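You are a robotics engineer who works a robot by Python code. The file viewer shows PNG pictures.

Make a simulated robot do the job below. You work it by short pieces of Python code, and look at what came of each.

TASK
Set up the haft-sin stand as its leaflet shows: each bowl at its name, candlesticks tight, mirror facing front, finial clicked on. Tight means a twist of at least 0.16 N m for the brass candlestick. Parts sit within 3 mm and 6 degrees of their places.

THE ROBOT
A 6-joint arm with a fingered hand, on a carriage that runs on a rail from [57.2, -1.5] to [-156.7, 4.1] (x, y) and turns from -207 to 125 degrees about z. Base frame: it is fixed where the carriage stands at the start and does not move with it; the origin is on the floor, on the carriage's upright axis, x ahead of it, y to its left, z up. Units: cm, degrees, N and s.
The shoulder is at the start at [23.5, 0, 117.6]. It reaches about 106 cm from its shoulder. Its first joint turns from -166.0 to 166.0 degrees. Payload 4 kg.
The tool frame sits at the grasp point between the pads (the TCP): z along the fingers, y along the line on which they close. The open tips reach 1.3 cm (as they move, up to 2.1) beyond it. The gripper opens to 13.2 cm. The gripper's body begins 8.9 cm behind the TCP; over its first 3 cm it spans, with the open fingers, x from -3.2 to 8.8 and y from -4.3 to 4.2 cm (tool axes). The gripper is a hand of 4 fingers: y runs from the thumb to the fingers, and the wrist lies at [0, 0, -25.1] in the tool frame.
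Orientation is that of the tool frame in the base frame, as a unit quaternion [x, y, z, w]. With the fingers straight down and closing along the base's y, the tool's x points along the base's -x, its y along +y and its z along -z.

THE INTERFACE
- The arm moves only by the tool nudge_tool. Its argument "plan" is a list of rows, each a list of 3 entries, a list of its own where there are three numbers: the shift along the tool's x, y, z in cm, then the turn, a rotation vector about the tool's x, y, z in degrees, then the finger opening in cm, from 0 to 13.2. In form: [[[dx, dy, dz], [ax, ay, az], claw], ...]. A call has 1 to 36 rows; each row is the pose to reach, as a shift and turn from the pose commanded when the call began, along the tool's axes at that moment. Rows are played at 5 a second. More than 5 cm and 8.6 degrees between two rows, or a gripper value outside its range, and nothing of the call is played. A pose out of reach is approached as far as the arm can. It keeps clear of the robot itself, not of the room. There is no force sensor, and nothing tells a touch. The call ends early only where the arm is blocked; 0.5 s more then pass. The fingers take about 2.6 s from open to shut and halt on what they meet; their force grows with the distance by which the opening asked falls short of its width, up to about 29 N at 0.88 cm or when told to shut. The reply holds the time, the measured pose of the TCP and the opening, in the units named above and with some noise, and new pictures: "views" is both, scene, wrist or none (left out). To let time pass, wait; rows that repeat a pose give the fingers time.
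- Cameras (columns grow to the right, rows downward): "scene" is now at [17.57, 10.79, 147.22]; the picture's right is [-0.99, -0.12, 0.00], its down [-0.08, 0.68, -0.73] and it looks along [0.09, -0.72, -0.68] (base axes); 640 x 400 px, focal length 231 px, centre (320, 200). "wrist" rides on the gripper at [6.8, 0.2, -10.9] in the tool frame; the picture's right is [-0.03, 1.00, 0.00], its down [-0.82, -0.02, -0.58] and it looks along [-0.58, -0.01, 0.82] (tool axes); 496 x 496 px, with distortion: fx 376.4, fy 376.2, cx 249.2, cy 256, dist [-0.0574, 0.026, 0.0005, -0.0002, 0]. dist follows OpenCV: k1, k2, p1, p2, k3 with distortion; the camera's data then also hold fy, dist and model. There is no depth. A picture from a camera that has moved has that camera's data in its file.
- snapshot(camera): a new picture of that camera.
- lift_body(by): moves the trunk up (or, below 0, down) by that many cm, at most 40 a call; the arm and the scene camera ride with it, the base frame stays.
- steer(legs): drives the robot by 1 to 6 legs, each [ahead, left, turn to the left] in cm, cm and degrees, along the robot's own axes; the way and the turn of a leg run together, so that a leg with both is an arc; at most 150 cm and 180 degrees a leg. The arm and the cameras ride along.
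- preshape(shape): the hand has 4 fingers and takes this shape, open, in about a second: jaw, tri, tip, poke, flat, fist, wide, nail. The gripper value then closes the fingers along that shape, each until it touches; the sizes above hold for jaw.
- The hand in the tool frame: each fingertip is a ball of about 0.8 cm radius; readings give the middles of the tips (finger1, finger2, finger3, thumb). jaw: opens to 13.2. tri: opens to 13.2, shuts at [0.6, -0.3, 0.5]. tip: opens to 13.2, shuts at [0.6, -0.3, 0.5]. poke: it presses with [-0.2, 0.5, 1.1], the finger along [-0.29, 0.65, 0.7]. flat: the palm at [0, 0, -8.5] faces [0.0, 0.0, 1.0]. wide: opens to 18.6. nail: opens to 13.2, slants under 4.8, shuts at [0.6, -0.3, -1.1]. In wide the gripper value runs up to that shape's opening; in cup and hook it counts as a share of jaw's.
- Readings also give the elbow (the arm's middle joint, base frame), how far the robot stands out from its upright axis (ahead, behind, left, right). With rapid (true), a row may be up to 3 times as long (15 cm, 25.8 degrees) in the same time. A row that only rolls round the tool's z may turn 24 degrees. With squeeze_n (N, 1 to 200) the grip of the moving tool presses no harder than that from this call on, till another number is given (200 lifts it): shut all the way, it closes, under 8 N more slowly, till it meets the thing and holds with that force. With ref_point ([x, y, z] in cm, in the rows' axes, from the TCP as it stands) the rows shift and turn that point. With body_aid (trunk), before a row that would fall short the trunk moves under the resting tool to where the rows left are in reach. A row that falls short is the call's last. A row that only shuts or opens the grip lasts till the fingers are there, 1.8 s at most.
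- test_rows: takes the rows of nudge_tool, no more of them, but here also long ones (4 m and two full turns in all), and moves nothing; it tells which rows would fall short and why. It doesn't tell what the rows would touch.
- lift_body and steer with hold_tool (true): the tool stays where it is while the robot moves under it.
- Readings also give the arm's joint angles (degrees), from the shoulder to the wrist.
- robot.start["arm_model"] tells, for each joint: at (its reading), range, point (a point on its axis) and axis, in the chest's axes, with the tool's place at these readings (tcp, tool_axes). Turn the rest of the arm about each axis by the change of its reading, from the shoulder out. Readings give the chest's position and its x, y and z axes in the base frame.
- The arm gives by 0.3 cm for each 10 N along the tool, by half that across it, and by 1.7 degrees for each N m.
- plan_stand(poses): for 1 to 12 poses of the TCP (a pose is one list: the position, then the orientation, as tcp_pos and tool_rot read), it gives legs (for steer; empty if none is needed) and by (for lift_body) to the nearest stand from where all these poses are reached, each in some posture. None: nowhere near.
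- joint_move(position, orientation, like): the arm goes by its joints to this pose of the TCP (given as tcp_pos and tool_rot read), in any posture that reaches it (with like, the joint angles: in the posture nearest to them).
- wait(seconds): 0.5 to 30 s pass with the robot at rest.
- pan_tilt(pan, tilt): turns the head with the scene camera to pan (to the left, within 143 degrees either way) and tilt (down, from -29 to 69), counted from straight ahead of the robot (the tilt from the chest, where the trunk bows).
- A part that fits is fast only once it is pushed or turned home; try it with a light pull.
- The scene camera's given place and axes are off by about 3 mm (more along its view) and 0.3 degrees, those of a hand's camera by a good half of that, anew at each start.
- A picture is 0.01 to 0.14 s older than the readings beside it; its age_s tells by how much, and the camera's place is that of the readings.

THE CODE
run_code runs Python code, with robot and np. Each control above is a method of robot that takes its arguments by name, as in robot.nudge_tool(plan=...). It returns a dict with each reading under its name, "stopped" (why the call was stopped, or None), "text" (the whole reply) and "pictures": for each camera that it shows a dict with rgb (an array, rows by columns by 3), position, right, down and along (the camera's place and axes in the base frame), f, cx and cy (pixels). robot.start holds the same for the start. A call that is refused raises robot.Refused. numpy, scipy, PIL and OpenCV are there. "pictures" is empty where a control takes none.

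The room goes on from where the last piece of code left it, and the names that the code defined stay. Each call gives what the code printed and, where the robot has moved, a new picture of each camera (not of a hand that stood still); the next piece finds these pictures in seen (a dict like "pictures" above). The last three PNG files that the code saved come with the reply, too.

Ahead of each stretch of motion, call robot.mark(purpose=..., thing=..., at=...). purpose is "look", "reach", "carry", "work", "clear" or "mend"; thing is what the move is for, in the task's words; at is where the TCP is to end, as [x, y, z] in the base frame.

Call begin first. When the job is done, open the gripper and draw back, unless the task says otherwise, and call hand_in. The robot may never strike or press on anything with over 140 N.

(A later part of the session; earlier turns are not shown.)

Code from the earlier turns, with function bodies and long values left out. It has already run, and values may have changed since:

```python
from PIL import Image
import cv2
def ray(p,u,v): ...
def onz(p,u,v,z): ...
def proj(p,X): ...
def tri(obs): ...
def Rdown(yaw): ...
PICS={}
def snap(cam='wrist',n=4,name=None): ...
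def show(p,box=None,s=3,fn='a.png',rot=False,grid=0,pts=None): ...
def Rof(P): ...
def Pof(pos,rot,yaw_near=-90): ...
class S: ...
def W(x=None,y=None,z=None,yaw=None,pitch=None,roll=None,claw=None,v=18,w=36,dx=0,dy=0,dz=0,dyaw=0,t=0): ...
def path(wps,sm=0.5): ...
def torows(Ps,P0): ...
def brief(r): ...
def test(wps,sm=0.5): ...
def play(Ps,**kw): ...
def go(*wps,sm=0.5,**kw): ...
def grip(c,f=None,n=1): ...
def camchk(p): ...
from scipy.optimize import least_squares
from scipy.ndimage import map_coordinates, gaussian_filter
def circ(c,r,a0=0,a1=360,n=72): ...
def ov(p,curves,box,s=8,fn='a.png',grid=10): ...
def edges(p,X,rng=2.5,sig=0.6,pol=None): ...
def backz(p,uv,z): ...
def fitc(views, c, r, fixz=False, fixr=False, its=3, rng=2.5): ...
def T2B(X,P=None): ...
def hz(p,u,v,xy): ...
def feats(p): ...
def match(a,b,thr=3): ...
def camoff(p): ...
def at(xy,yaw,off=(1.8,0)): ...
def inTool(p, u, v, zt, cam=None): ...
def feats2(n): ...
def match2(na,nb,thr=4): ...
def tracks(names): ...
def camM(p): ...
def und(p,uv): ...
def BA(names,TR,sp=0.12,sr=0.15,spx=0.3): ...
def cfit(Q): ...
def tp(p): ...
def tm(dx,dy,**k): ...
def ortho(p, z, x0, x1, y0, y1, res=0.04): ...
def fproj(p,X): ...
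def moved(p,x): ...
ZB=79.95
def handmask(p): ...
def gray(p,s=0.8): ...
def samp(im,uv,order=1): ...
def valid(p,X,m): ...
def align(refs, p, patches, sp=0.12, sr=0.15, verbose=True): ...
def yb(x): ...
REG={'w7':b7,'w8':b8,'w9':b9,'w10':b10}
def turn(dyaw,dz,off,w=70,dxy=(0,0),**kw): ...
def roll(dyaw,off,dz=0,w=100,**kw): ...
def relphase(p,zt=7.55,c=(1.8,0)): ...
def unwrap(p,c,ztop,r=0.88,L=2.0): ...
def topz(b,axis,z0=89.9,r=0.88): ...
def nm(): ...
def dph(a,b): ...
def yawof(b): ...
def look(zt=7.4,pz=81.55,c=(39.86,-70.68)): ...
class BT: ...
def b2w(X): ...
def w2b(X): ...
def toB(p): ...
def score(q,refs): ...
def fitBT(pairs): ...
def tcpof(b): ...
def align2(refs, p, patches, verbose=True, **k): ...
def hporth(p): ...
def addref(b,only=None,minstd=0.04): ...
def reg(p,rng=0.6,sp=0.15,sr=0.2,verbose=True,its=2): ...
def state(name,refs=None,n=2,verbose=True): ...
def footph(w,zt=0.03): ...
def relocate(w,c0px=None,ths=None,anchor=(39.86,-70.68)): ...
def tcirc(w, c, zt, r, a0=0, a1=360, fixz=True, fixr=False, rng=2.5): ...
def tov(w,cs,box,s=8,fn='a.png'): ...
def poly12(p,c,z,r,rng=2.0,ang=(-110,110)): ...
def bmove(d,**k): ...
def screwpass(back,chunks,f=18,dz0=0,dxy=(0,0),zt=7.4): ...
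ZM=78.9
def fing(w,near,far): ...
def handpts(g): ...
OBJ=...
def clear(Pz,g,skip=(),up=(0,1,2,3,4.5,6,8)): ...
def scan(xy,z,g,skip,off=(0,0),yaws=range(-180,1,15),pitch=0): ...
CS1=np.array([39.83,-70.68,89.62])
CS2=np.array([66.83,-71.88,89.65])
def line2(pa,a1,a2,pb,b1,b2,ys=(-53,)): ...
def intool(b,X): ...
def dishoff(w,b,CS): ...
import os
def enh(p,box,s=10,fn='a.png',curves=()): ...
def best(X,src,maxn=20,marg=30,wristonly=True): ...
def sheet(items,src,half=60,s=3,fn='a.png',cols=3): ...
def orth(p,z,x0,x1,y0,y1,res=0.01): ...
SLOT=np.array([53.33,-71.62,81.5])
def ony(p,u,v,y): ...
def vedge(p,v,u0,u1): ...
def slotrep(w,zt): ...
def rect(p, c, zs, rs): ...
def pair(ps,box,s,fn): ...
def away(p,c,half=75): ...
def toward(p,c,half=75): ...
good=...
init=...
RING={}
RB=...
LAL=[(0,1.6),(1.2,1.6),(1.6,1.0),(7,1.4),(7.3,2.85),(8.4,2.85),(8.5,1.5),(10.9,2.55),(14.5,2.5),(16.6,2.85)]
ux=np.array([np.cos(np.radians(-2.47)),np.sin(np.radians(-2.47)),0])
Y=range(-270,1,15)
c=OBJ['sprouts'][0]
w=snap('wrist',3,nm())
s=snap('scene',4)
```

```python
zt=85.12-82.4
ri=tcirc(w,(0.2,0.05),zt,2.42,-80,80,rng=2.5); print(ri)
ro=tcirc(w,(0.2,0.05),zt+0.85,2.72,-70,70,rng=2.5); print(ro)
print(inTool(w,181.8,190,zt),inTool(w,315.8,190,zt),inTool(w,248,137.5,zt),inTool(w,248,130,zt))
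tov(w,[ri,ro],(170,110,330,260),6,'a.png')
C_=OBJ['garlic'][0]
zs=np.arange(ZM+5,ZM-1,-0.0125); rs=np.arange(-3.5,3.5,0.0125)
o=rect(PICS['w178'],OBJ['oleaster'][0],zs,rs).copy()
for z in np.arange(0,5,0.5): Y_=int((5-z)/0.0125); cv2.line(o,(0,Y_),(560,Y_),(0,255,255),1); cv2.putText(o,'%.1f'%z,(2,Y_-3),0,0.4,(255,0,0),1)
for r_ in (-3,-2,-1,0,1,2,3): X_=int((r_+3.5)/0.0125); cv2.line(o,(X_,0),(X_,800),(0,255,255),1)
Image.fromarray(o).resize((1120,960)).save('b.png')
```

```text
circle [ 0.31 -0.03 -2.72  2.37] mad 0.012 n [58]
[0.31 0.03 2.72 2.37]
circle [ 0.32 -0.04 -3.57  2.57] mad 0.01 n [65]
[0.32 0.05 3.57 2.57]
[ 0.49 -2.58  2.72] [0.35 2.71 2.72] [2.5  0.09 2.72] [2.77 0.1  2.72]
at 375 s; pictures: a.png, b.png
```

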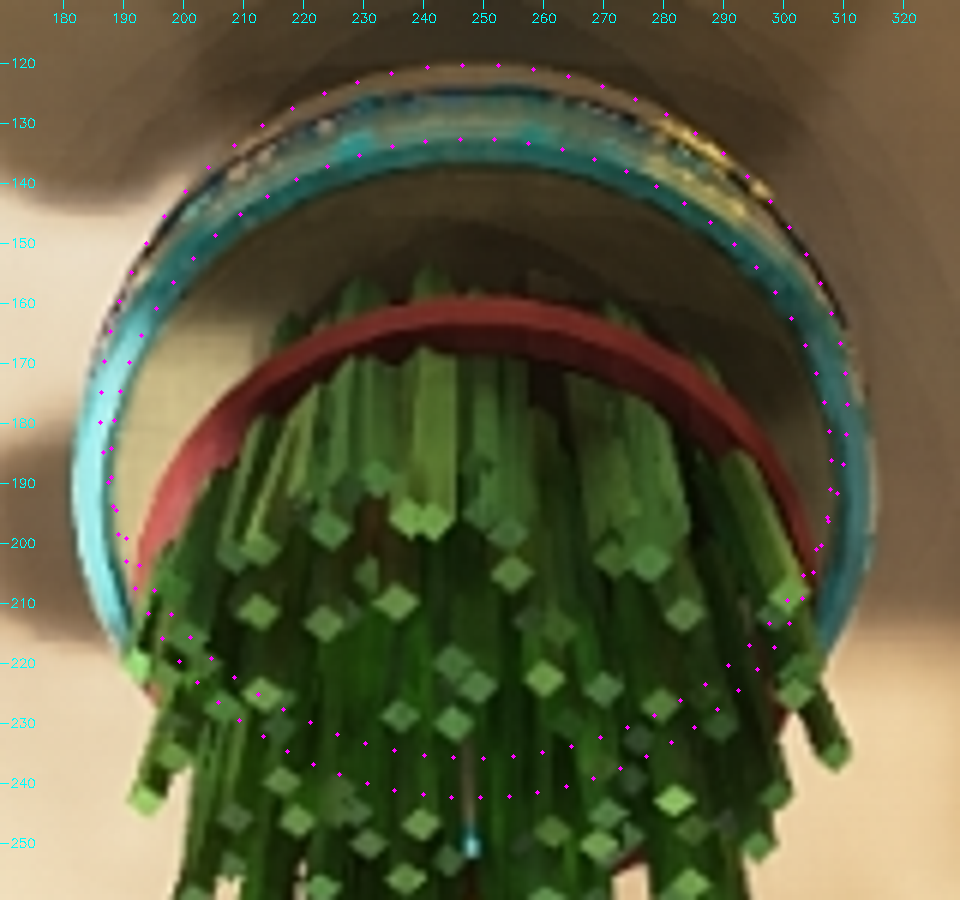

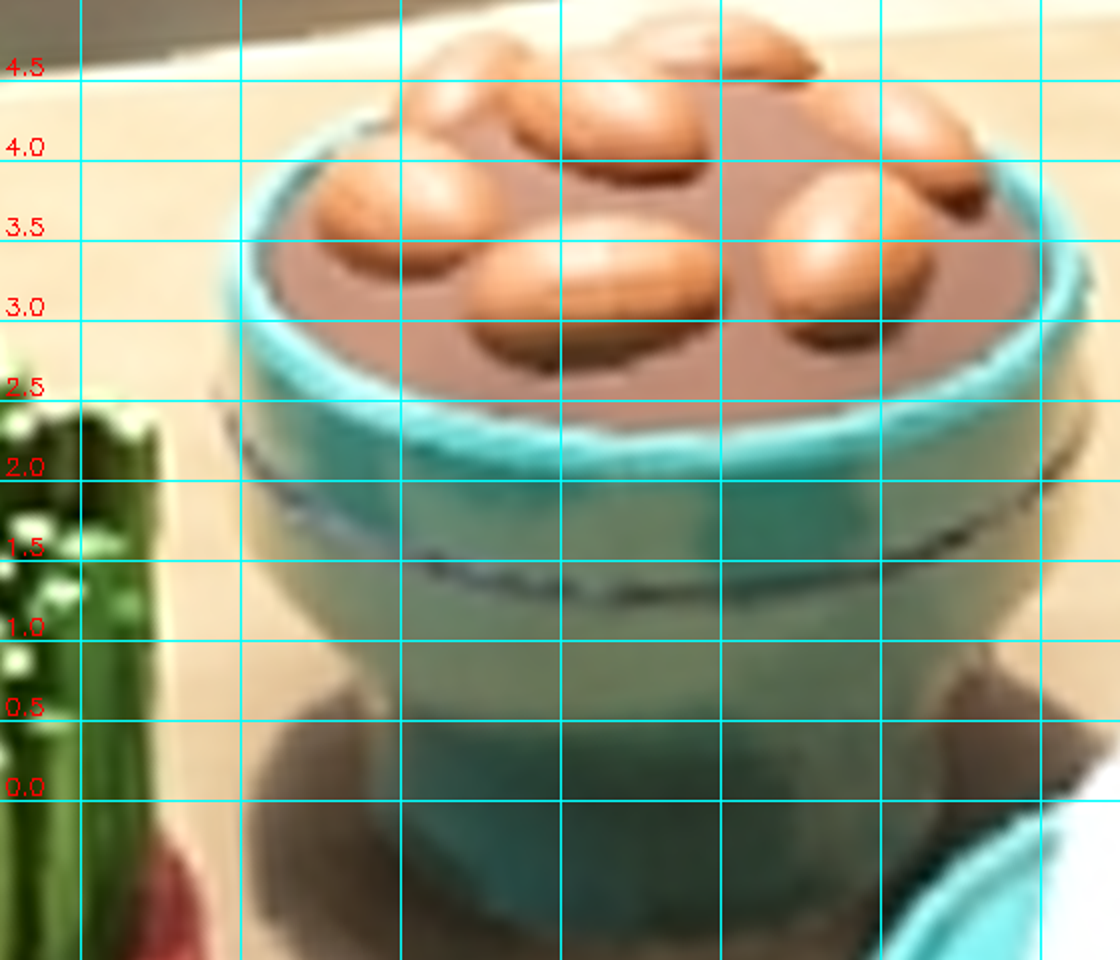

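```python
wH=w
r=go(tm(0.08,0.0,dz=-1,v=5),W(z=82.05,claw=5.6,v=5),sm=0.4)
wa=snap('wrist',2,nm())
r=grip(0,7,n=5)
w=snap('wrist',3,nm()); print(tcpof(w)); pair([wa,w],(140,130,360,330),3,'b.png'); wB0=w
```

```text
t 376.1 cmd [  7.81 -65.92  82.05 -94.     0.     0.  ] err [-0.05 -0.01  0.14 -0.13  0.16 -0.17] gap 5.62 J [52.1, 49.2, 0.0, 114.9, 0.5, 15.7, -109.5] stop None
t 378.1 cmd [  7.81 -65.92  82.05 -94.     0.     0.  ] err [-0.06 -0.01  0.13 -0.13  0.16 -0.17] gap 3.8 J [52.1, 49.2, 0.0, 114.9, 0.6, 15.7, -109.5] stop None
tips [[1.82, 2.75, 0.57], [-1.81, 2.75, 0.52], [-1.77, -2.6, 0.51], [1.9, -2.73, 0.49]]
[  7.65 -65.89  82.  ]
at 378 s; pictures: scene, wrist, b.png
```

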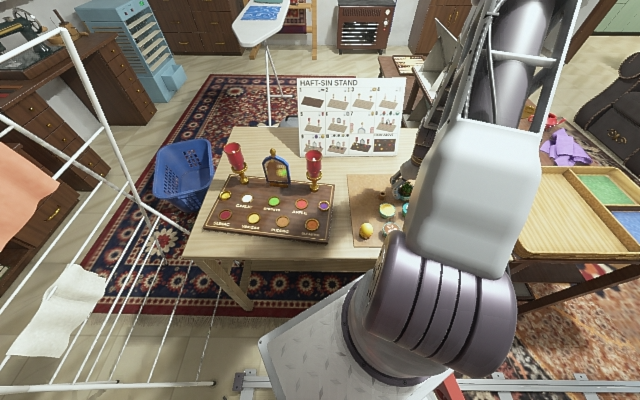

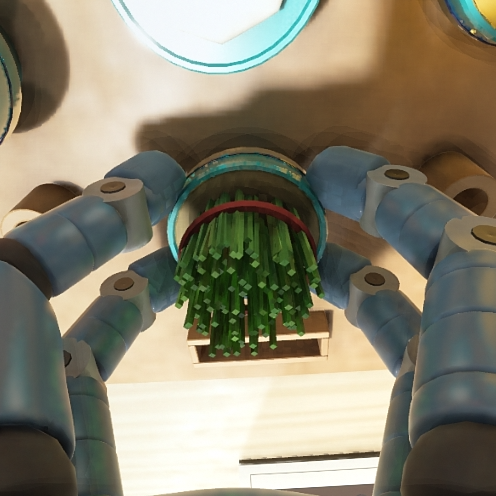

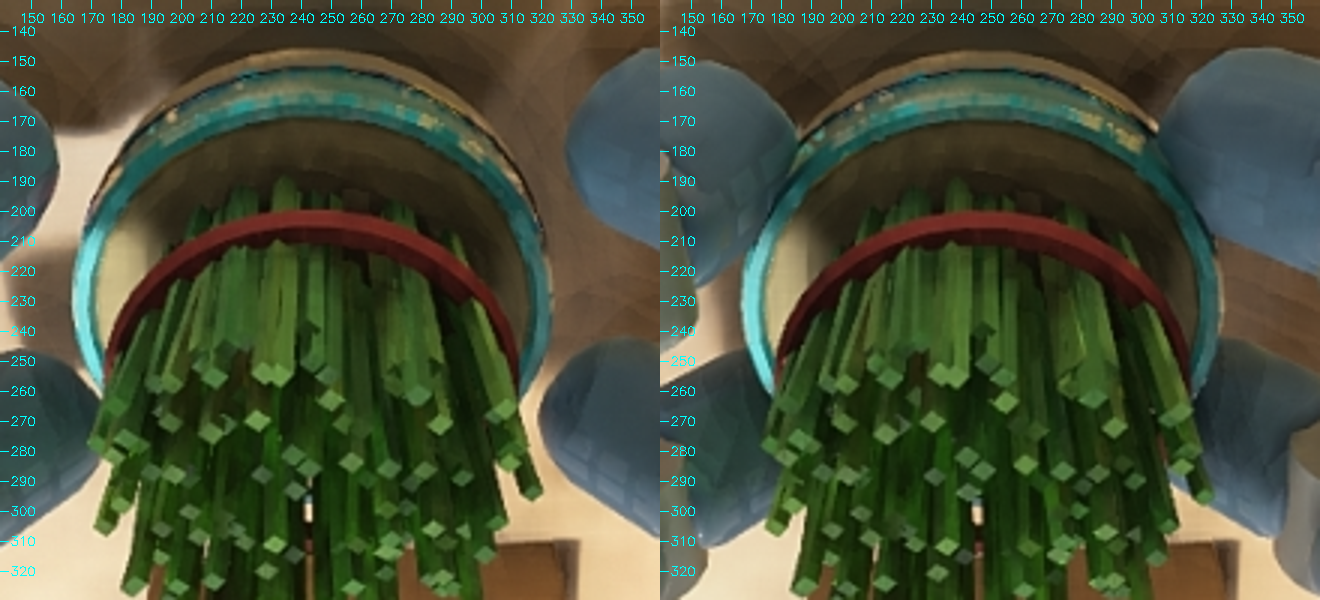

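```python
def pclear(wps,sm=0.6,held=None,skip=()):
    Ps=path(wps,sm); Ps=np.vstack([np.r_[S.P,S.claw],Ps]); Ps=np.vstack([Ps[:-1]+(Ps[1:]-Ps[:-1])*f for f in (0,0.5)]+[Ps[-1:]])
    worst=(9,None,None); worsth=(9,None,None)
    for q in Ps:
        g=q[6] if held is None else 3.9
        d,k=clear(q[:6],g,skip,up=(0,))
        if d<worst[0]: worst=(d,k,q[:4].round(1).tolist())
        if held is not None:
            prof,zb=held; pr=np.array(prof,float); hh=np.linspace(0,pr[-1,0],12); rh=np.interp(hh,pr[:,0],pr[:,1]); zh=q[2]-zb+hh
            for kk,(c,p2) in OBJ.items():
                if any(kk.startswith(s_) for s_ in skip): continue
                p2=np.array(p2,float); zz=np.linspace(0,p2[-1,0],25); r_=np.interp(zz,p2[:,0],p2[:,1]); dd=np.hypot(q[0]-c[0],q[1]-c[1])
                D=np.hypot(np.maximum(dd-rh[:,None]-r_,0),zh[:,None]-c[2]-zz).min()
                if D<worsth[0]: worsth=(round(float(D),2),kk,q[:4].round(1).tolist())
    print('hand',worst,'held',worsth); return min(worst[0],worsth[0])
BOWL=[(0,1.8),(0.9,1.8),(1.8,2.5),(2.6,2.72),(3.5,2.72)]
HELD=OBJ.pop('sprouts')[1]
c=b2w([*RB['sprouts'],ZB]); print(c)
wps=[W(dz=2,v=6),W(x=9,y=-65.5,z=89.5,v=12),W(x=30,y=-60,z=90.5,v=17),W(x=47,y=-60.3,z=89.5,yaw=-98,v=17),W(x=c[0]-0.5,y=c[1]+0.3,z=87,v=10),W(x=c[0]+0.1,y=c[1]-0.05,z=85.2,v=5)]
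assert pclear(wps,0.7,(HELD,3.15))>0.9
robot.mark(purpose='carry',thing='sprouts bowl',at=[c[0],c[1],83.1])
r=go(*wps,sm=0.7)
w,b,tcp=state(nm(),n=4); show(w,None,2,'a.png',grid=50); print(r['fingertips'],intool(b,[*RB['sprouts'],80.6])); show(w,(180,100,320,200),7,'b.png',grid=10)
```

```text
[ 54.88 -63.75  79.95]
hand (2.54, 'garlic', [7.9, -65.9, 83.3, -94.0]) held (2.18, 'garlic', [7.8, -65.9, 82.5, -94.0])
t 383.6 cmd [ 54.98 -63.8   85.2  -98.     0.     0.  ] err [-0.16  0.06 -0.16 -0.19 -0.1  -0.24] gap 3.77 J [-4.0, 46.8, 0.0, 111.7, 0.5, 21.5, -49.2] stop None
reg [ 0.03  0.06 -0.09  0.04 -0.05 -0.09] n 16 inl 14 sd [0.04 0.05 0.02 0.19 0.13 0.07]
w210 tcp(board) [ 53.61 -63.5   85.11] world minus cmd [-0.15  0.24 -0.09]
[[1.82, 2.75, 0.57], [-1.81, 2.75, 0.52], [-1.77, -2.6, 0.51], [1.88, -2.63, 0.51]] [-0.18  0.06  4.51]
at 384 s; pictures: scene, wrist, a.png, b.png
```

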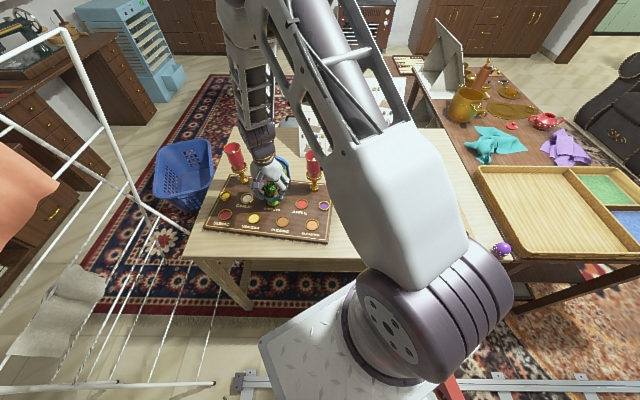

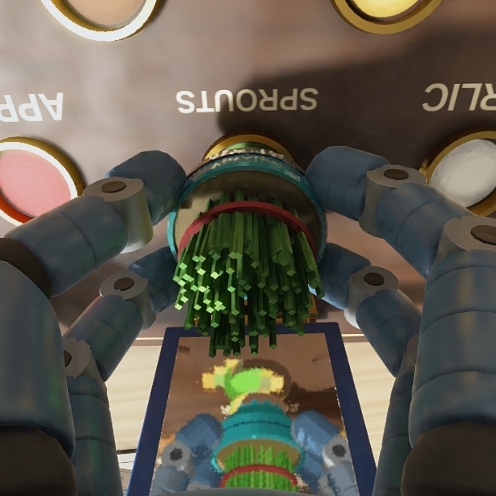

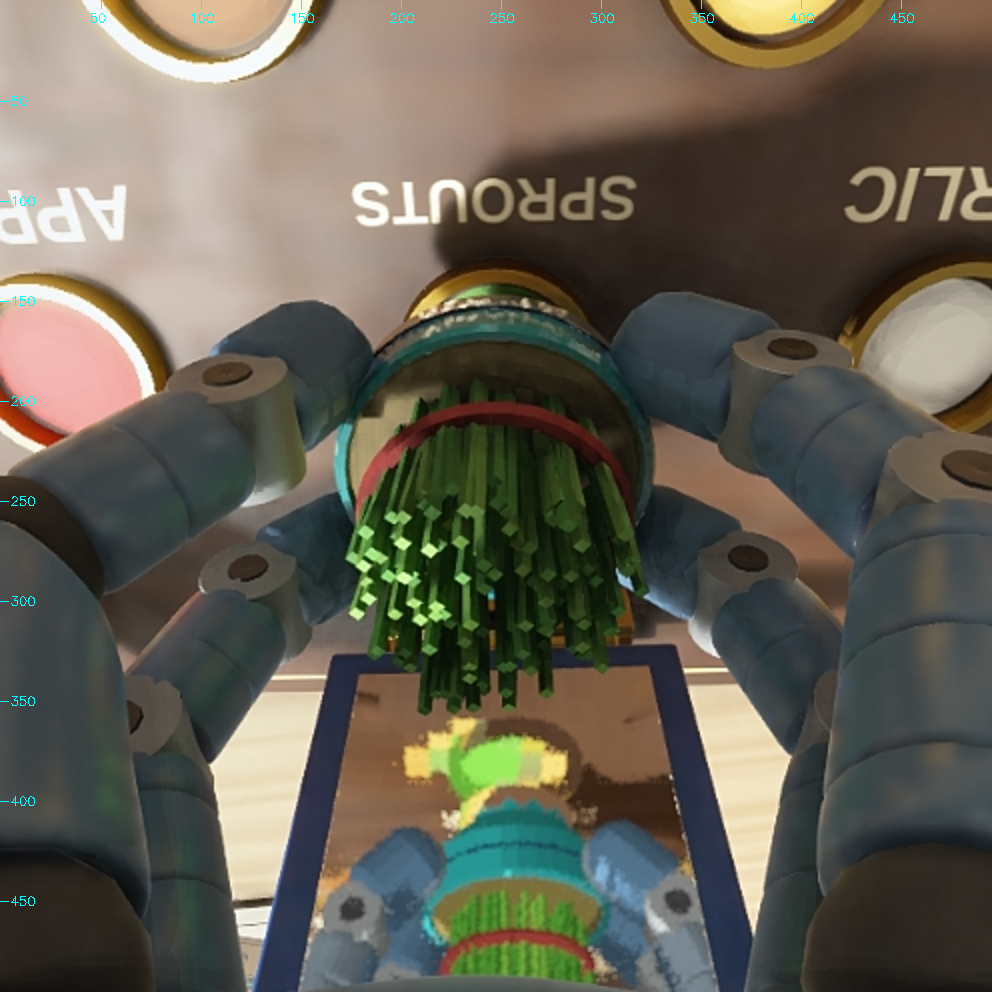

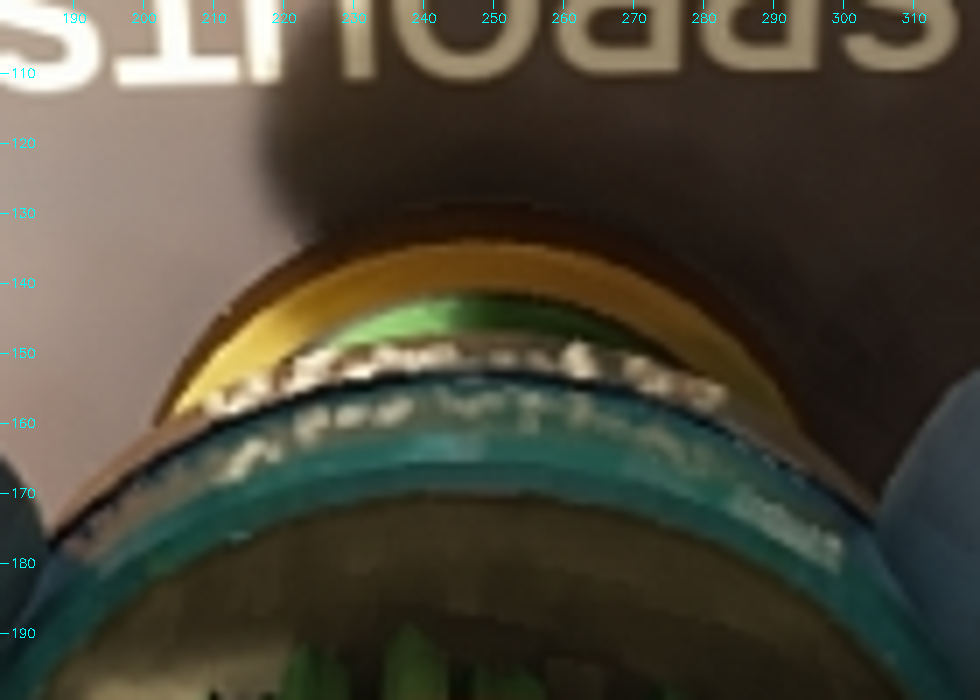

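```python
def ringfit(w,b,k,half=45,zr=80.6,r=2.21):
    c=intool(b,[*RB[k],zr]); x=tcirc(w,c[:2],c[2],r,-half,half,fixr=True,rng=2.5); print('ring by reg',c,'direct',x); return (c[:2]+x[:2])/2
def bowlfit(w,zb):
    # zb: tool z of the foot; inner rim edge and the blue line
    a=tcirc(w,(0.05,0.0),zb-3.42,2.42,-100,100,rng=2.5); l=tcirc(w,(0.05,0.0),zb-2.6,2.70,-50,50,fixr=True,rng=2.5); print('rim in',a,'line',l); return a
m=ringfit(w,b,'sprouts'); a=bowlfit(w,3.15); tov(w,[a,[m[0],m[1],4.51,2.21]],(160,110,335,270),6,'a.png')
def onmirror(b,u,v,off=0.58):
    o,d=ray(b,u,v); n_=np.array([-ux[1],ux[0],0]); t=((SLOT+n_*off)-o)@n_/(d@n_); X=o+t*d; return round(float((X-SLOT)@ux),2),round(float(X[2]),2)
print(onmirror(b,166,327),onmirror(b,337,322),onmirror(b,126,492),onmirror(b,371,460))
show(w,(150,290,350,345),6,'b.png',grid=10)
```

```text
circle [-0.13 -0.03 -4.51  2.21] mad 0.006 n [72]
ring by reg [-0.18  0.06  4.51] direct [-0.13  0.03  4.51  2.21]
circle [-0.01  0.01  0.27  2.5 ] mad 0.007 n [69]
circle [ 0.04  0.01 -0.55  2.7 ] mad 0.005 n [63]
rim in [-0.01 -0.01 -0.27  2.5 ] line [ 0.04 -0.01  0.55  2.7 ]
(-4.57, 81.96) (4.46, 81.85) (-4.61, 90.09) (4.38, 89.09)
at 384 s; pictures: a.png, b.png
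```

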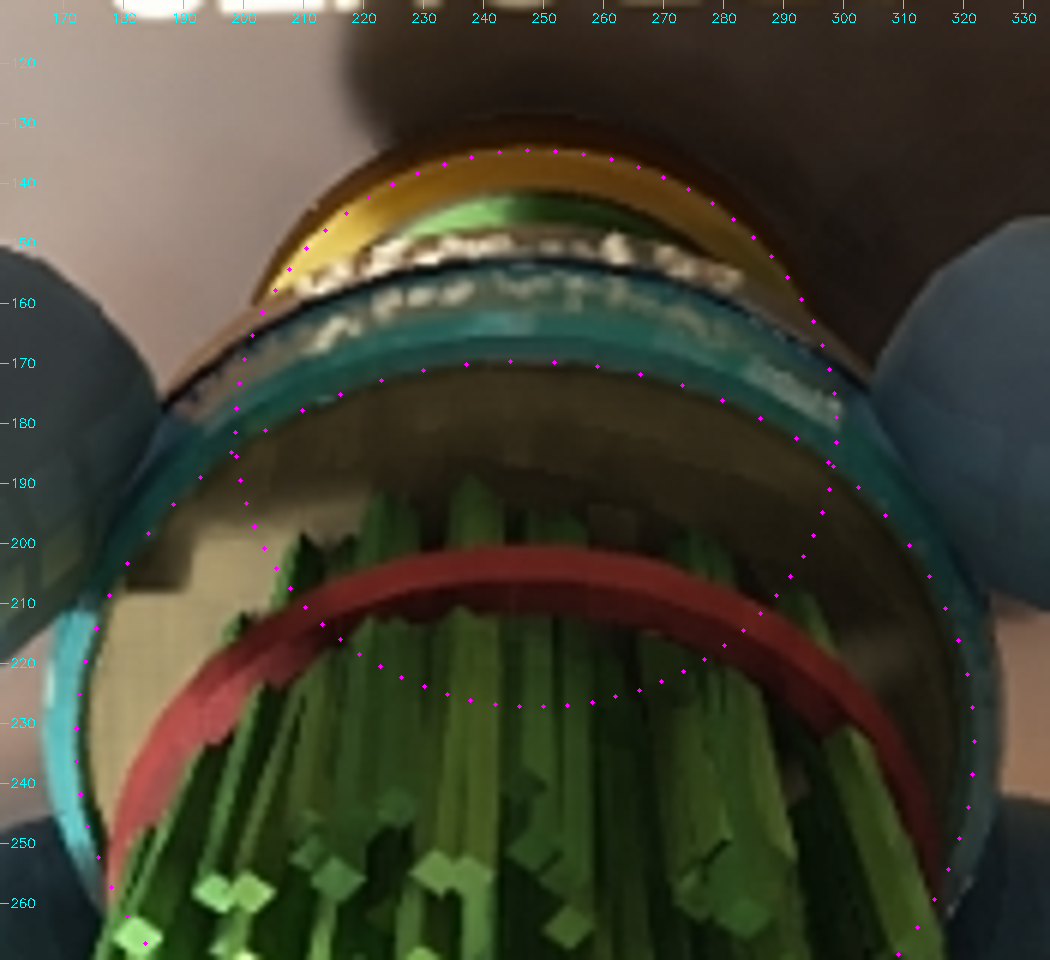

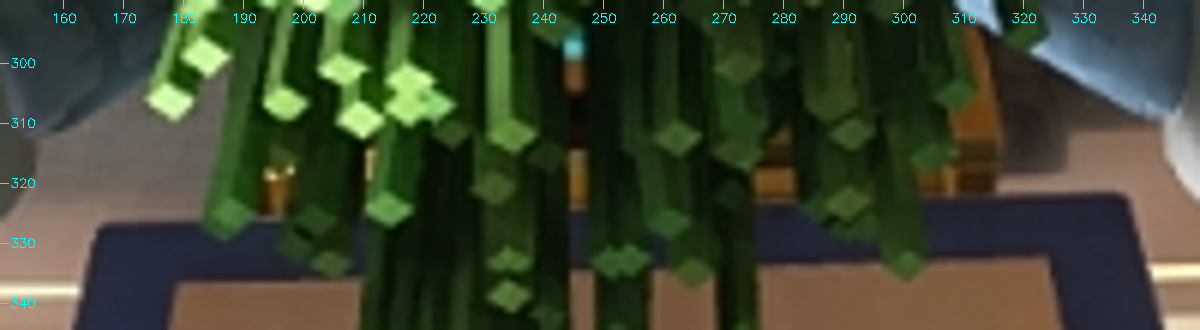

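```python
bS1=b
r=go(tm(-0.17,0.05,z=84.05,v=3),sm=0.4)
w,b,tcp=state(nm(),n=3); m=ringfit(w,b,'sprouts',25); show(w,(190,120,310,190),8,'b.png',grid=10); print(sorted(os.listdir('pics'))[-12:])
```

```text
t 384.9 cmd [ 55.   -63.97  84.05 -98.     0.     0.  ] err [-0.18  0.01  0.   -0.19 -0.1  -0.24] gap 3.76 J [-3.9, 48.2, 0.0, 111.0, 0.5, 20.8, -49.4] stop None
reg [ 0.04  0.12  0.05  0.05 -0.02  0.  ] n 8 inl 8 sd [0.05 0.05 0.08 0.19 0.19 0.18]
w211 tcp(board) [ 53.65 -63.76  84.09] world minus cmd [-0.17  0.15  0.04]
circle [ 0.13 -0.   -3.49  2.21] mad 0.004 n [72]
ring by reg [0.08 0.02 3.49] direct [0.13 0.   3.49 2.21]
['737_wrist.json', '737_wrist.png', '738_scene.json', '738_scene.png', '738_wrist.json', '738_wrist.png', '740_wrist.json', '740_wrist.png', '741_wrist.json', '741_wrist.png', '742_wrist.json', '742_wrist.png']
at 385 s; pictures: scene, wrist, b.png
```

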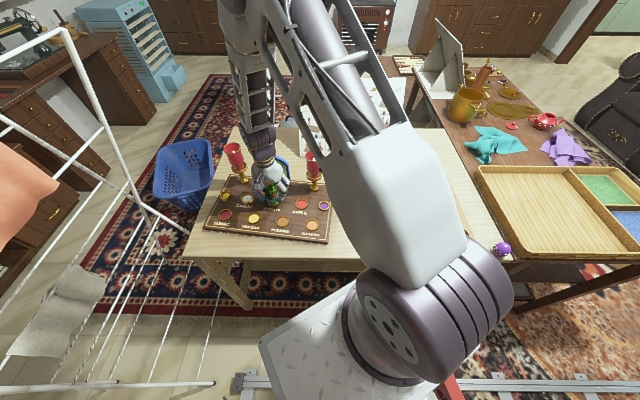

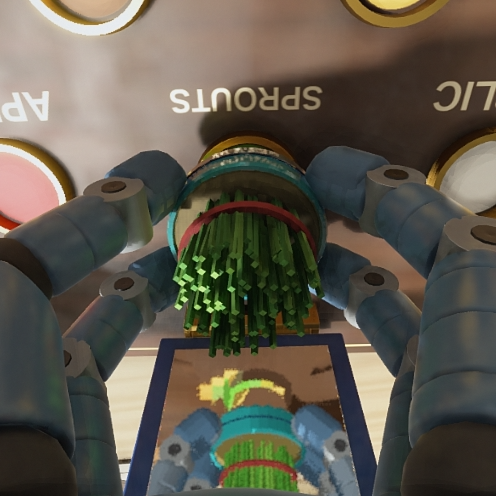

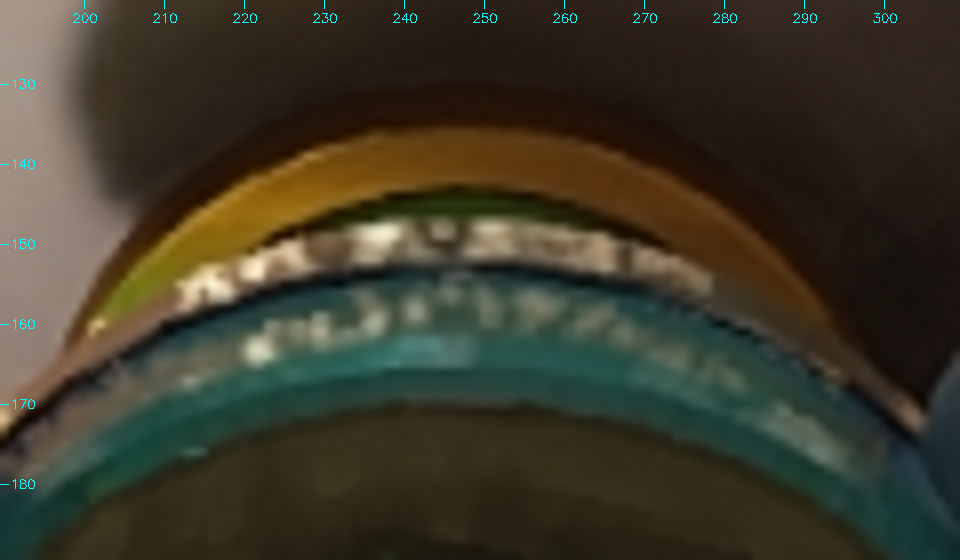

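```python
r=go(tm(0.06,0.0,dz=-0.15,v=1.5),W(z=83.0,v=1.5),sm=0.3)
w,b,tcp=state(nm(),n=3); m=ringfit(w,b,'sprouts',25); a=bowlfit(w,3.15); print(r['fingertips']); show(w,(190,120,310,190),8,'b.png',grid=10)
```

```text
t 386.6 cmd [ 55.01 -63.91  83.   -98.     0.     0.  ] err [-0.08 -0.08  0.02 -0.19 -0.1  -0.24] gap 3.81 J [-4.0, 49.4, 0.0, 110.6, 0.5, 19.9, -49.3] stop None
reg [-0.01  0.1   0.06  0.04  0.01 -0.  ] n 8 inl 8 sd [0.05 0.05 0.08 0.19 0.19 0.18]
w212 tcp(board) [ 53.71 -63.72  83.07] world minus cmd [-0.11  0.12  0.07]
circle [ 0.07  0.15 -2.47  2.21] mad 0.015 n [64]
ring by reg [ 0.04 -0.04  2.47] direct [ 0.07 -0.15  2.47  2.21]
circle [-0.03  0.01  0.27  2.5 ] mad 0.007 n [69]
circle [ 0.02  0.02 -0.55  2.7 ] mad 0.008 n [56]
rim in [-0.03 -0.01 -0.27  2.5 ] line [ 0.02 -0.02  0.55  2.7 ]
[[1.82, 2.75, 0.57], [-1.81, 2.75, 0.52], [-1.77, -2.6, 0.51], [1.79, -2.72, 0.52]]
at 387 s; pictures: scene, wrist, b.png
```

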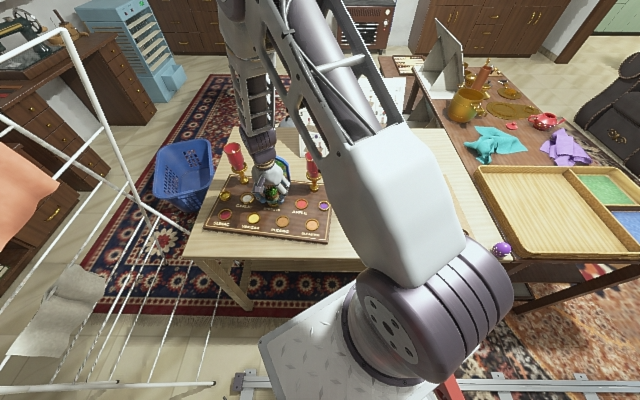

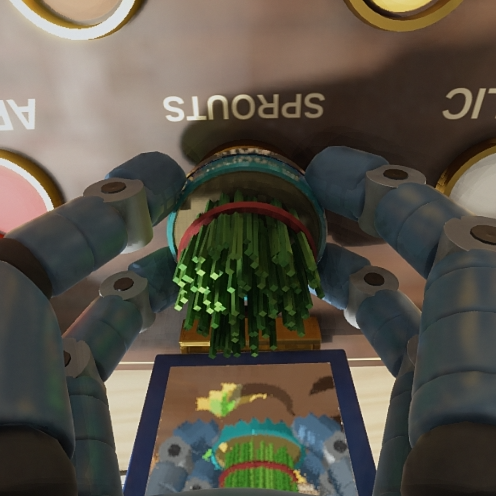

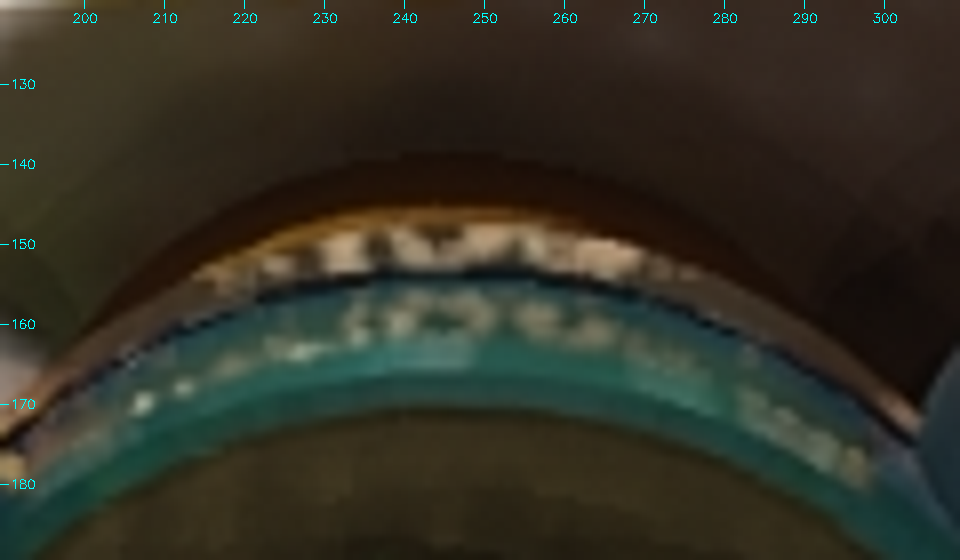

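```python
show(w,(165,310,355,375),6,'b.png',grid=10); bS2=b
OBJ['sprouts']=(b2w([*RB['sprouts'],ZB]),HELD)
print(onmirror(b,156,354.5),onmirror(b,346,349))
# bowls on the mat: rim fits
for k in ('garlic','apple','vinegar','pudding','oleaster','sumac'):
    print(k,[(t[1],t[2]) for t in best(OBJ[k][0]+[0,0,3.4],PICS,60,35) if int(t[1][1:])>=162])
```

```text
(-4.53, 81.96) (4.62, 81.83)
Traceback (most recent call last):
  File "code164", line 6, in <module>
    print(k,[(t[1],t[2]) for t in best(OBJ[k][0]+[0,0,3.4],PICS,60,35) if int(t[1][1:])>=162])
                                       ~~~~~~~~~^~~~~~~~~~
TypeError: can only concatenate tuple (not "list") to tuple
at 387 s; pictures: b.png
```

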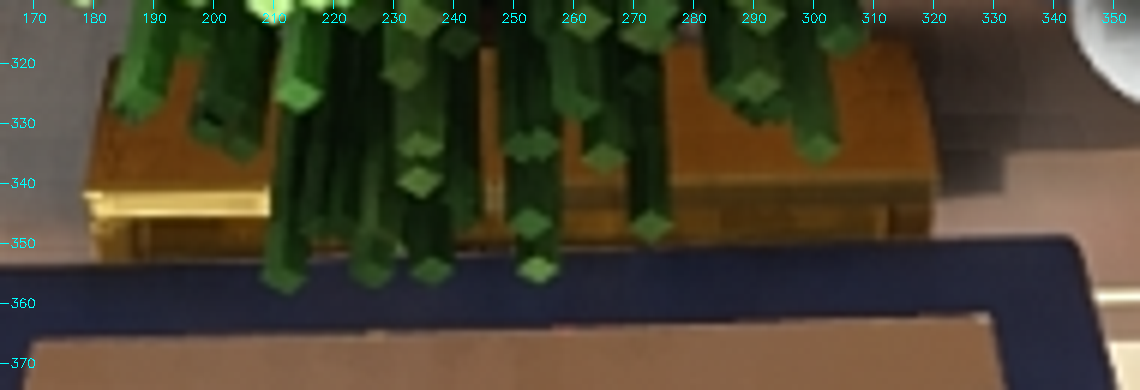

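```python
import json,glob
fs=sorted(glob.glob('pics/*_scene.png'),key=lambda f:int(os.path.basename(f).split('_')[0]))[-60:]
J=json.load(open(fs[-1].replace('.png','.json'))); print(J)
ims={os.path.basename(f).split('_')[0]:np.array(Image.open(f).convert('RGB')).astype(float) for f in fs}
T_=[]
for k,im in list(ims.items())[-48:]:
    a=np.array(Image.fromarray(im[140:192,255:297].astype(np.uint8)).resize((126,156),Image.BICUBIC)); cv2.putText(a,k,(2,12),0,0.45,(255,0,0),1); T_.append(a)
Image.fromarray(np.vstack([np.hstack(T_[i:i+8]) for i in range(0,48,8)])).save('a.png')
```

```text
{'position': [39.85, -13.06, 146.01], 'right': [-0.9999, 0.0159, 0.0], 'down': [0.0126, 0.7885, -0.6149], 'along': [-0.0098, -0.6148, -0.7886], 'f': 231.0, 'cx': 320.0, 'cy': 200.0, 'age_s': 0.088}
at 387 s; pictures: a.png
```

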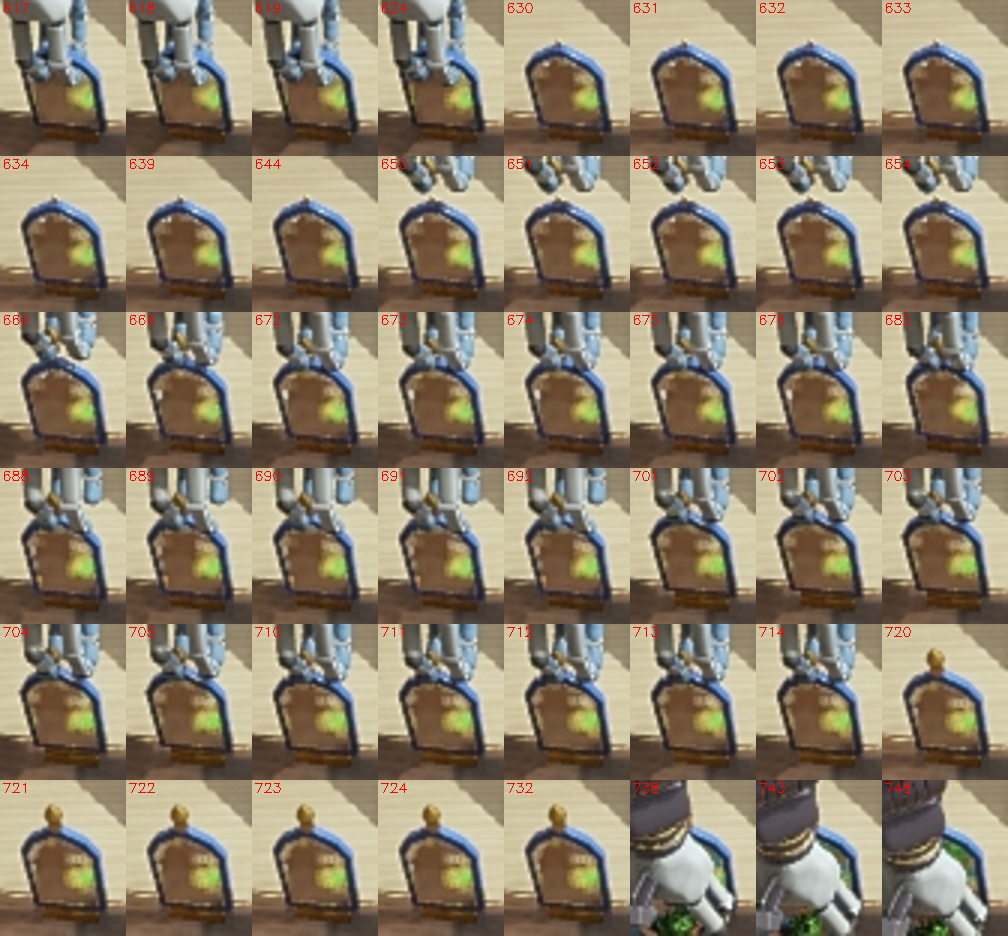

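```python
A=np.mean([ims[k] for k in ('630','631','632','633','634')],0); B=np.mean([ims[k] for k in ('720','721','722','723','724')],0); Cc=np.mean([ims[k] for k in ('701','702','703','704','705')],0)
def shift(A,B,box):
    x0,y0,x1,y1=box; yy,xx=np.mgrid[y0:y1,x0:x1].astype(float)
    f=lambda p:np.concatenate([(map_coordinates(B[...,c],[yy+p[1],xx+p[0]],order=3)*p[2]+p[3]-A[y0:y1,x0:x1,c]).ravel() for c in range(3)])
    return least_squares(f,[0,0,1,0],loss='soft_l1',f_scale=5).x[:2].round(2)
for n_,box in dict(leftsh=(259,156,268,168),rightsh=(278,153,291,167),botL=(264,177,270,184),botR=(286,178,292,186),slot=(270,184,287,189),shadeL=(220,140,242,156)).items(): print(n_,shift(A,B,box),shift(A,Cc,box))
pair([dict(rgb=A.astype(np.uint8)),dict(rgb=B.astype(np.uint8))],(257,145,295,192),14,'a.png')
```

```text
leftsh [-0. -0.] [-0.37 -0.76]
rightsh [ 0.3  -0.11] [ 0.65 -0.31]
botL [0.  0.3] [-0.02 -0.14]
botR [ 0.15 -0.04] [ 0.13 -0.11]
slot [-0.02 -0.  ] [0.02 0.03]
shadeL [-0.  0.] [-0.01 -0.02]
at 387 s; pictures: a.png
```

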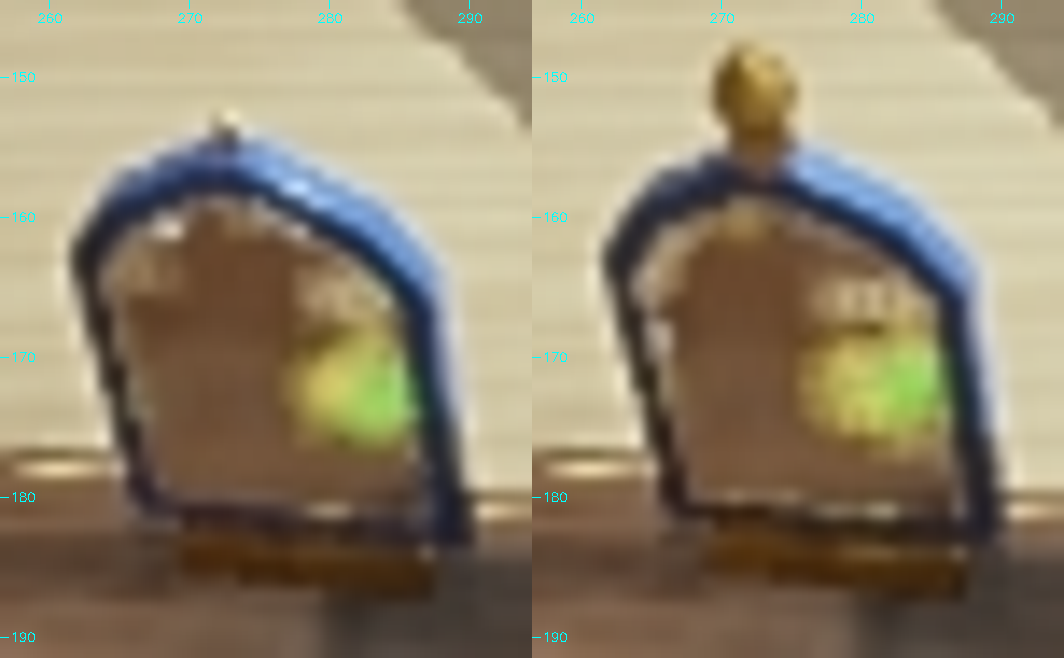

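```python
for k in OBJ: OBJ[k]=(np.array(OBJ[k][0],float),OBJ[k][1])
rows=[]
for k in ('garlic','apple','vinegar','pudding','oleaster','sumac'):
    L_=[t for t in best(OBJ[k][0]+[0,0,3.4],PICS,80,10) if t[1] in ('w162','w171','w177','w178','w186','w188','w198','w199','w195','w207','w185','w203','w155','w156','w147','w148')]; t=[]; c=OBJ[k][0]
    for d,n_,uv,_ in L_[:6]:
        o=ortho(PICS[n_],82.3,c[0]-4,c[0]+4,c[1]-4,c[1]+4,0.04)[:200,:200].copy(); cv2.putText(o,k+' '+n_,(2,14),0,0.45,(255,0,0),1); cv2.circle(o,(100,100),67,(255,0,255),1); t.append(o)
    while len(t)<6: t.append(np.zeros((200,200,3),np.uint8))
    rows.append(np.hstack(t))
Image.fromarray(np.vstack(rows)).save('a.png')
```

```text
at 387 s; pictures: a.png
```

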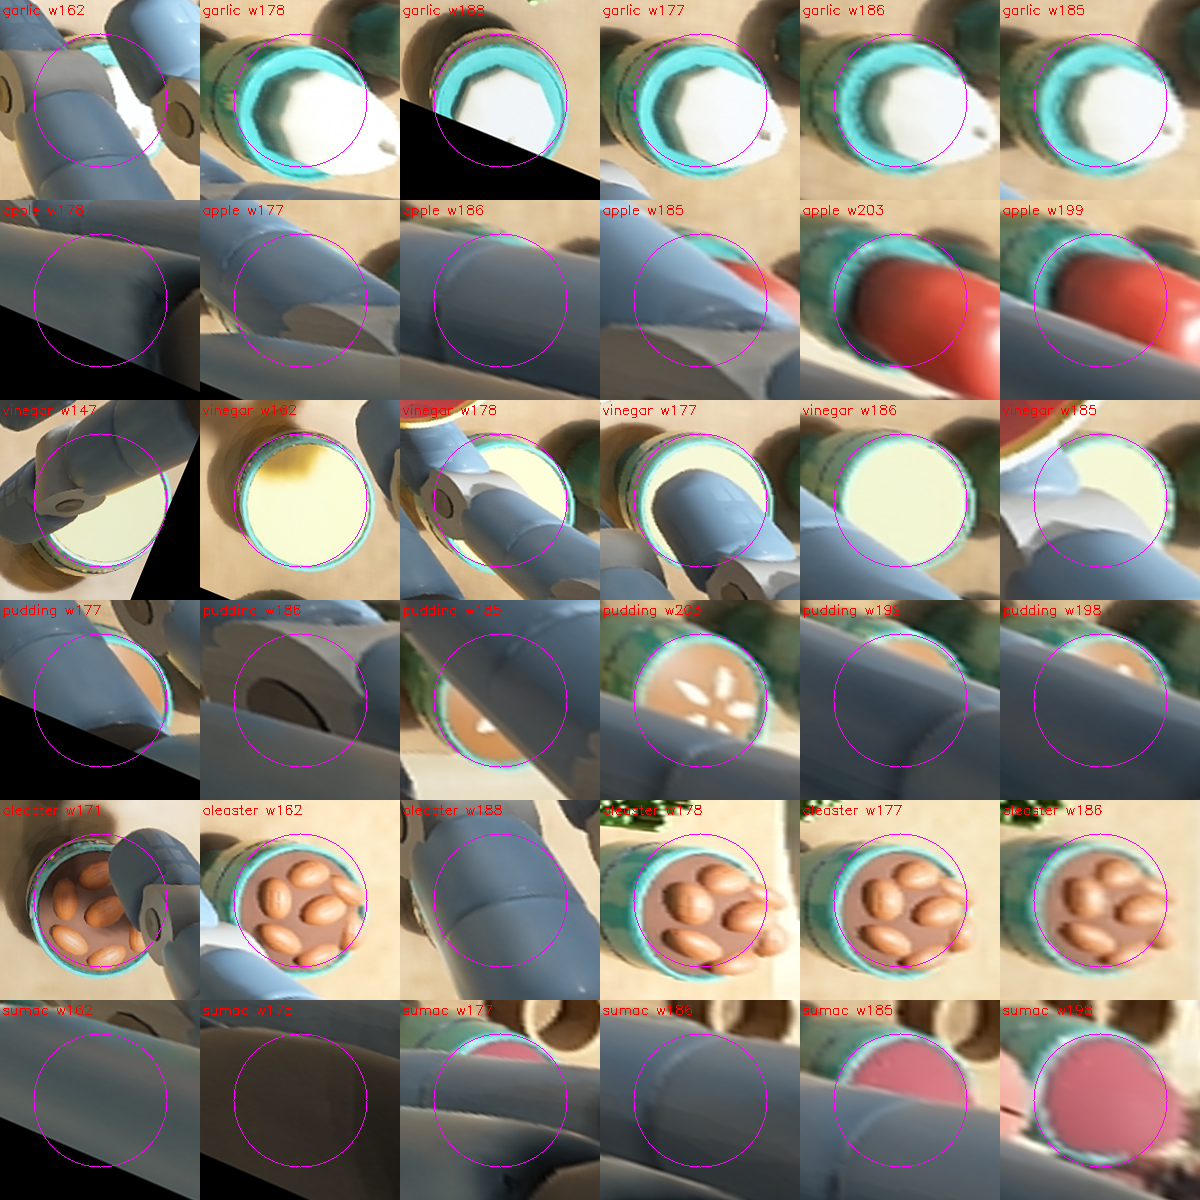

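```python
for k,xy in dict(garlic=(7.85,-57.9),vinegar=(15.65,-58.05),oleaster=(-1.3,-59.65),pudding=(15.8,-50.2),apple=(7.85,-50.15)).items(): OBJ[k]=(np.array([*xy,ZM]),OBJ[k][1])
for g in (5.2,5.6): print(g); scan(OBJ['garlic'][0],82.05,g,('garlic',),yaws=range(-150,-29,4))
print('apple'); scan(OBJ['apple'][0],82.05,5.4,('apple',),yaws=range(-200,-29,6))
print('apple w/o garlic'); scan(OBJ['apple'][0],82.05,5.4,('apple','garlic'),yaws=range(-200,-29,6))
print('garlic w/o apple'); scan(OBJ['garlic'][0],82.05,5.4,('apple','garlic'),yaws=range(-200,1,6))
```

```text
5.2
-150 (-0.19, 'apple'); -146 (-0.1, 'apple'); -142 (0.02, 'apple'); -138 (0.19, 'apple'); -134 (0.25, 'vinegar'); -130 (0.07, 'vinegar'); -126 (-0.07, 'vinegar'); -122 (-0.17, 'vinegar'); -118 (-0.22, 'vinegar'); -114 (-0.23, 'vinegar'); -110 (-0.21, 'vinegar'); -106 (-0.14, 'vinegar'); -102 (-0.04, 'vinegar'); -98 (0.11, 'vinegar'); -94 (0.3, 'vinegar'); -90 (0.39, 'vinegar'); -86 (0.19, 'vinegar'); -82 (0.02, 'vinegar'); -78 (-0.1, 'vinegar'); -74 (-0.18, 'vinegar'); -70 (-0.22, 'vinegar'); -66 (-0.23, 'vinegar'); -62 (-0.2, 'vinegar'); -58 (-0.12, 'vinegar'); -54 (0.0, 'vinegar'); -50 (0.17, 'vinegar'); -46 (0.36, 'vinegar'); -42 (0.19, 'apple'); -38 (0.02, 'apple'); -34 (-0.1, 'apple'); -30 (-0.19, 'apple'); 
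5.6
-150 (-0.31, 'apple'); -146 (-0.21, 'apple'); -142 (-0.07, 'apple'); -138 (0.12, 'apple'); -134 (0.18, 'vinegar'); -130 (-0.02, 'vinegar'); -126 (-0.18, 'vinegar'); -122 (-0.3, 'vinegar'); -118 (-0.37, 'vinegar'); -114 (-0.39, 'vinegar'); -110 (-0.36, 'vinegar'); -106 (-0.28, 'vinegar'); -102 (-0.16, 'vinegar'); -98 (-0.02, 'vinegar'); -94 (0.16, 'vinegar'); -90 (0.26, 'vinegar'); -86 (0.05, 'vinegar'); -82 (-0.11, 'vinegar'); -78 (-0.23, 'vinegar'); -74 (-0.33, 'vinegar'); -70 (-0.38, 'vinegar'); -66 (-0.38, 'vinegar'); -62 (-0.33, 'vinegar'); -58 (-0.24, 'vinegar'); -54 (-0.1, 'vinegar'); -50 (0.08, 'vinegar'); -46 (0.3, 'vinegar'); -42 (0.12, 'apple'); -38 (-0.07, 'apple'); -34 (-0.21, 'apple'); -30 (-0.31, 'apple'); 
apple
-200 (-0.3, 'garlic'); -194 (-0.18, 'garlic'); -188 (0.03, 'garlic'); -182 (0.29, 'garlic'); -176 (0.19, 'garlic'); -170 (-0.05, 'garlic'); -164 (-0.23, 'garlic'); -158 (-0.31, 'garlic'); -152 (-0.29, 'garlic'); -146 (-0.17, 'garlic'); -140 (0.05, 'garlic'); -134 (0.35, 'garlic'); -128 (0.11, 'pudding'); -122 (-0.07, 'pudding'); -116 (-0.16, 'pudding'); -110 (-0.16, 'pudding'); -104 (-0.06, 'pudding'); -98 (0.13, 'pudding'); -92 (0.42, 'pudding'); -86 (0.28, 'pudding'); -80 (0.03, 'pudding'); -74 (-0.12, 'pudding'); -68 (-0.17, 'pudding'); -62 (-0.13, 'pudding'); -56 (-0.0, 'pudding'); -50 (0.23, 'pudding'); -44 (0.25, 'garlic'); -38 (-0.03, 'garlic'); -32 (-0.22, 'garlic'); 
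apple w/o garlic
-200 (2.08, 'pudding'); -194 (2.47, 'pudding'); -188 (2.88, 'pudding'); -182 (3.29, 'pudding'); -176 (3.11, 'pudding'); -170 (2.7, 'pudding'); -164 (2.29, 'pudding'); -158 (1.9, 'pudding'); -152 (1.53, 'pudding'); -146 (1.12, 'pudding'); -140 (0.73, 'pudding'); -134 (0.39, 'pudding'); -128 (0.11, 'pudding'); -122 (-0.07, 'pudding'); -116 (-0.16, 'pudding'); -110 (-0.16, 'pudding'); -104 (-0.06, 'pudding'); -98 (0.13, 'pudding'); -92 (0.42, 'pudding'); -86 (0.28, 'pudding'); -80 (0.03, 'pudding'); -74 (-0.12, 'pudding'); -68 (-0.17, 'pudding'); -62 (-0.13, 'pudding'); -56 (-0.0, 'pudding'); -50 (0.23, 'pudding'); -44 (0.53, 'pudding'); -38 (0.9, 'pudding'); -32 (1.31, 'pudding'); 
garlic w/o apple
-200 (2.0, 'vinegar'); -194 (2.4, 'vinegar'); -188 (2.8, 'vinegar'); -182 (3.22, 'vinegar'); -176 (2.93, 'vinegar'); -170 (2.52, 'vinegar'); -164 (2.11, 'vinegar'); -158 (1.72, 'vinegar'); -152 (1.35, 'vinegar'); -146 (0.94, 'vinegar'); -140 (0.55, 'vinegar'); -134 (0.21, 'vinegar'); -128 (-0.05, 'vinegar'); -122 (-0.23, 'vinegar'); -116 (-0.31, 'vinegar'); -110 (-0.27, 'vinegar'); -104 (-0.16, 'vinegar'); -98 (0.04, 'vinegar'); -92 (0.33, 'vinegar'); -86 (0.12, 'vinegar'); -80 (-0.11, 'vinegar'); -74 (-0.24, 'vinegar'); -68 (-0.31, 'vinegar'); -62 (-0.27, 'vinegar'); -56 (-0.12, 'vinegar'); -50 (0.12, 'vinegar'); -44 (0.44, 'vinegar'); -38 (0.82, 'vinegar'); -32 (1.23, 'vinegar'); -26 (1.61, 'vinegar'); -20 (2.0, 'vinegar'); -14 (2.4, 'vinegar'); -8 (2.8, 'vinegar'); -2 (3.22, 'vinegar');
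at 387 s; pictures: none, as the robot has not moved
```

```python
robot.mark(purpose='clear',thing='sprouts bowl',at=[55,-63.9,90.5])
r=go(W(dz=0.05,claw=5.8,t=0.7),sm=0.1)
c=OBJ['garlic'][0]
wps=[W(z=90.2,v=10),W(x=51,y=-61,z=91.5,v=14),W(x=32,y=-59,z=91,v=21),W(x=c[0]+2,y=c[1],z=88.8,yaw=-91,v=20),W(x=c[0]+0.1,y=c[1]-0.1,z=87,v=9),W(z=85.0,claw=5.4,v=6)]
assert pclear(wps,0.6)>0.2
robot.mark(purpose='reach',thing='garlic bowl',at=[c[0],c[1],82.1])
r=go(*wps,sm=0.6)
w=snap('wrist',3,nm()); show(w,None,2,'a.png',grid=50); print(tcpof(w))
a=bowlfit(w,tcpof(w)[2]-ZM); tov(w,[a],(160,110,335,270),6,'b.png')
```

```text
t 388.8 cmd [ 55.01 -63.91  83.05 -98.     0.     0.  ] err [-0.05  0.06  0.06 -0.19 -0.1  -0.24] gap 5.74 J [-3.9, 49.3, 0.0, 110.9, 0.5, 19.7, -49.4] stop None
hand (0.24, 'sprouts', [55.0, -63.9, 83.0, -98.0]) held (9, None, None)
t 393.4 cmd [  7.95 -58.    85.   -91.     0.     0.  ] err [-0.2   0.01  0.02  0.19  0.16 -0.  ] gap 5.41 J [56.3, 41.8, 0.0, 128.3, 0.5, 9.8, -116.9] stop None
[  7.66 -57.91  85.01]
circle [ 0.08 -0.   -2.69  2.43] mad 0.013 n [46]
circle [ 0.03  0.03 -3.51  2.7 ] mad 0.014 n [65]
rim in [0.08 0.   2.69 2.43] line [ 0.03 -0.03  3.51  2.7 ]
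at 393 s; pictures: scene, wrist, a.png, b.png
```

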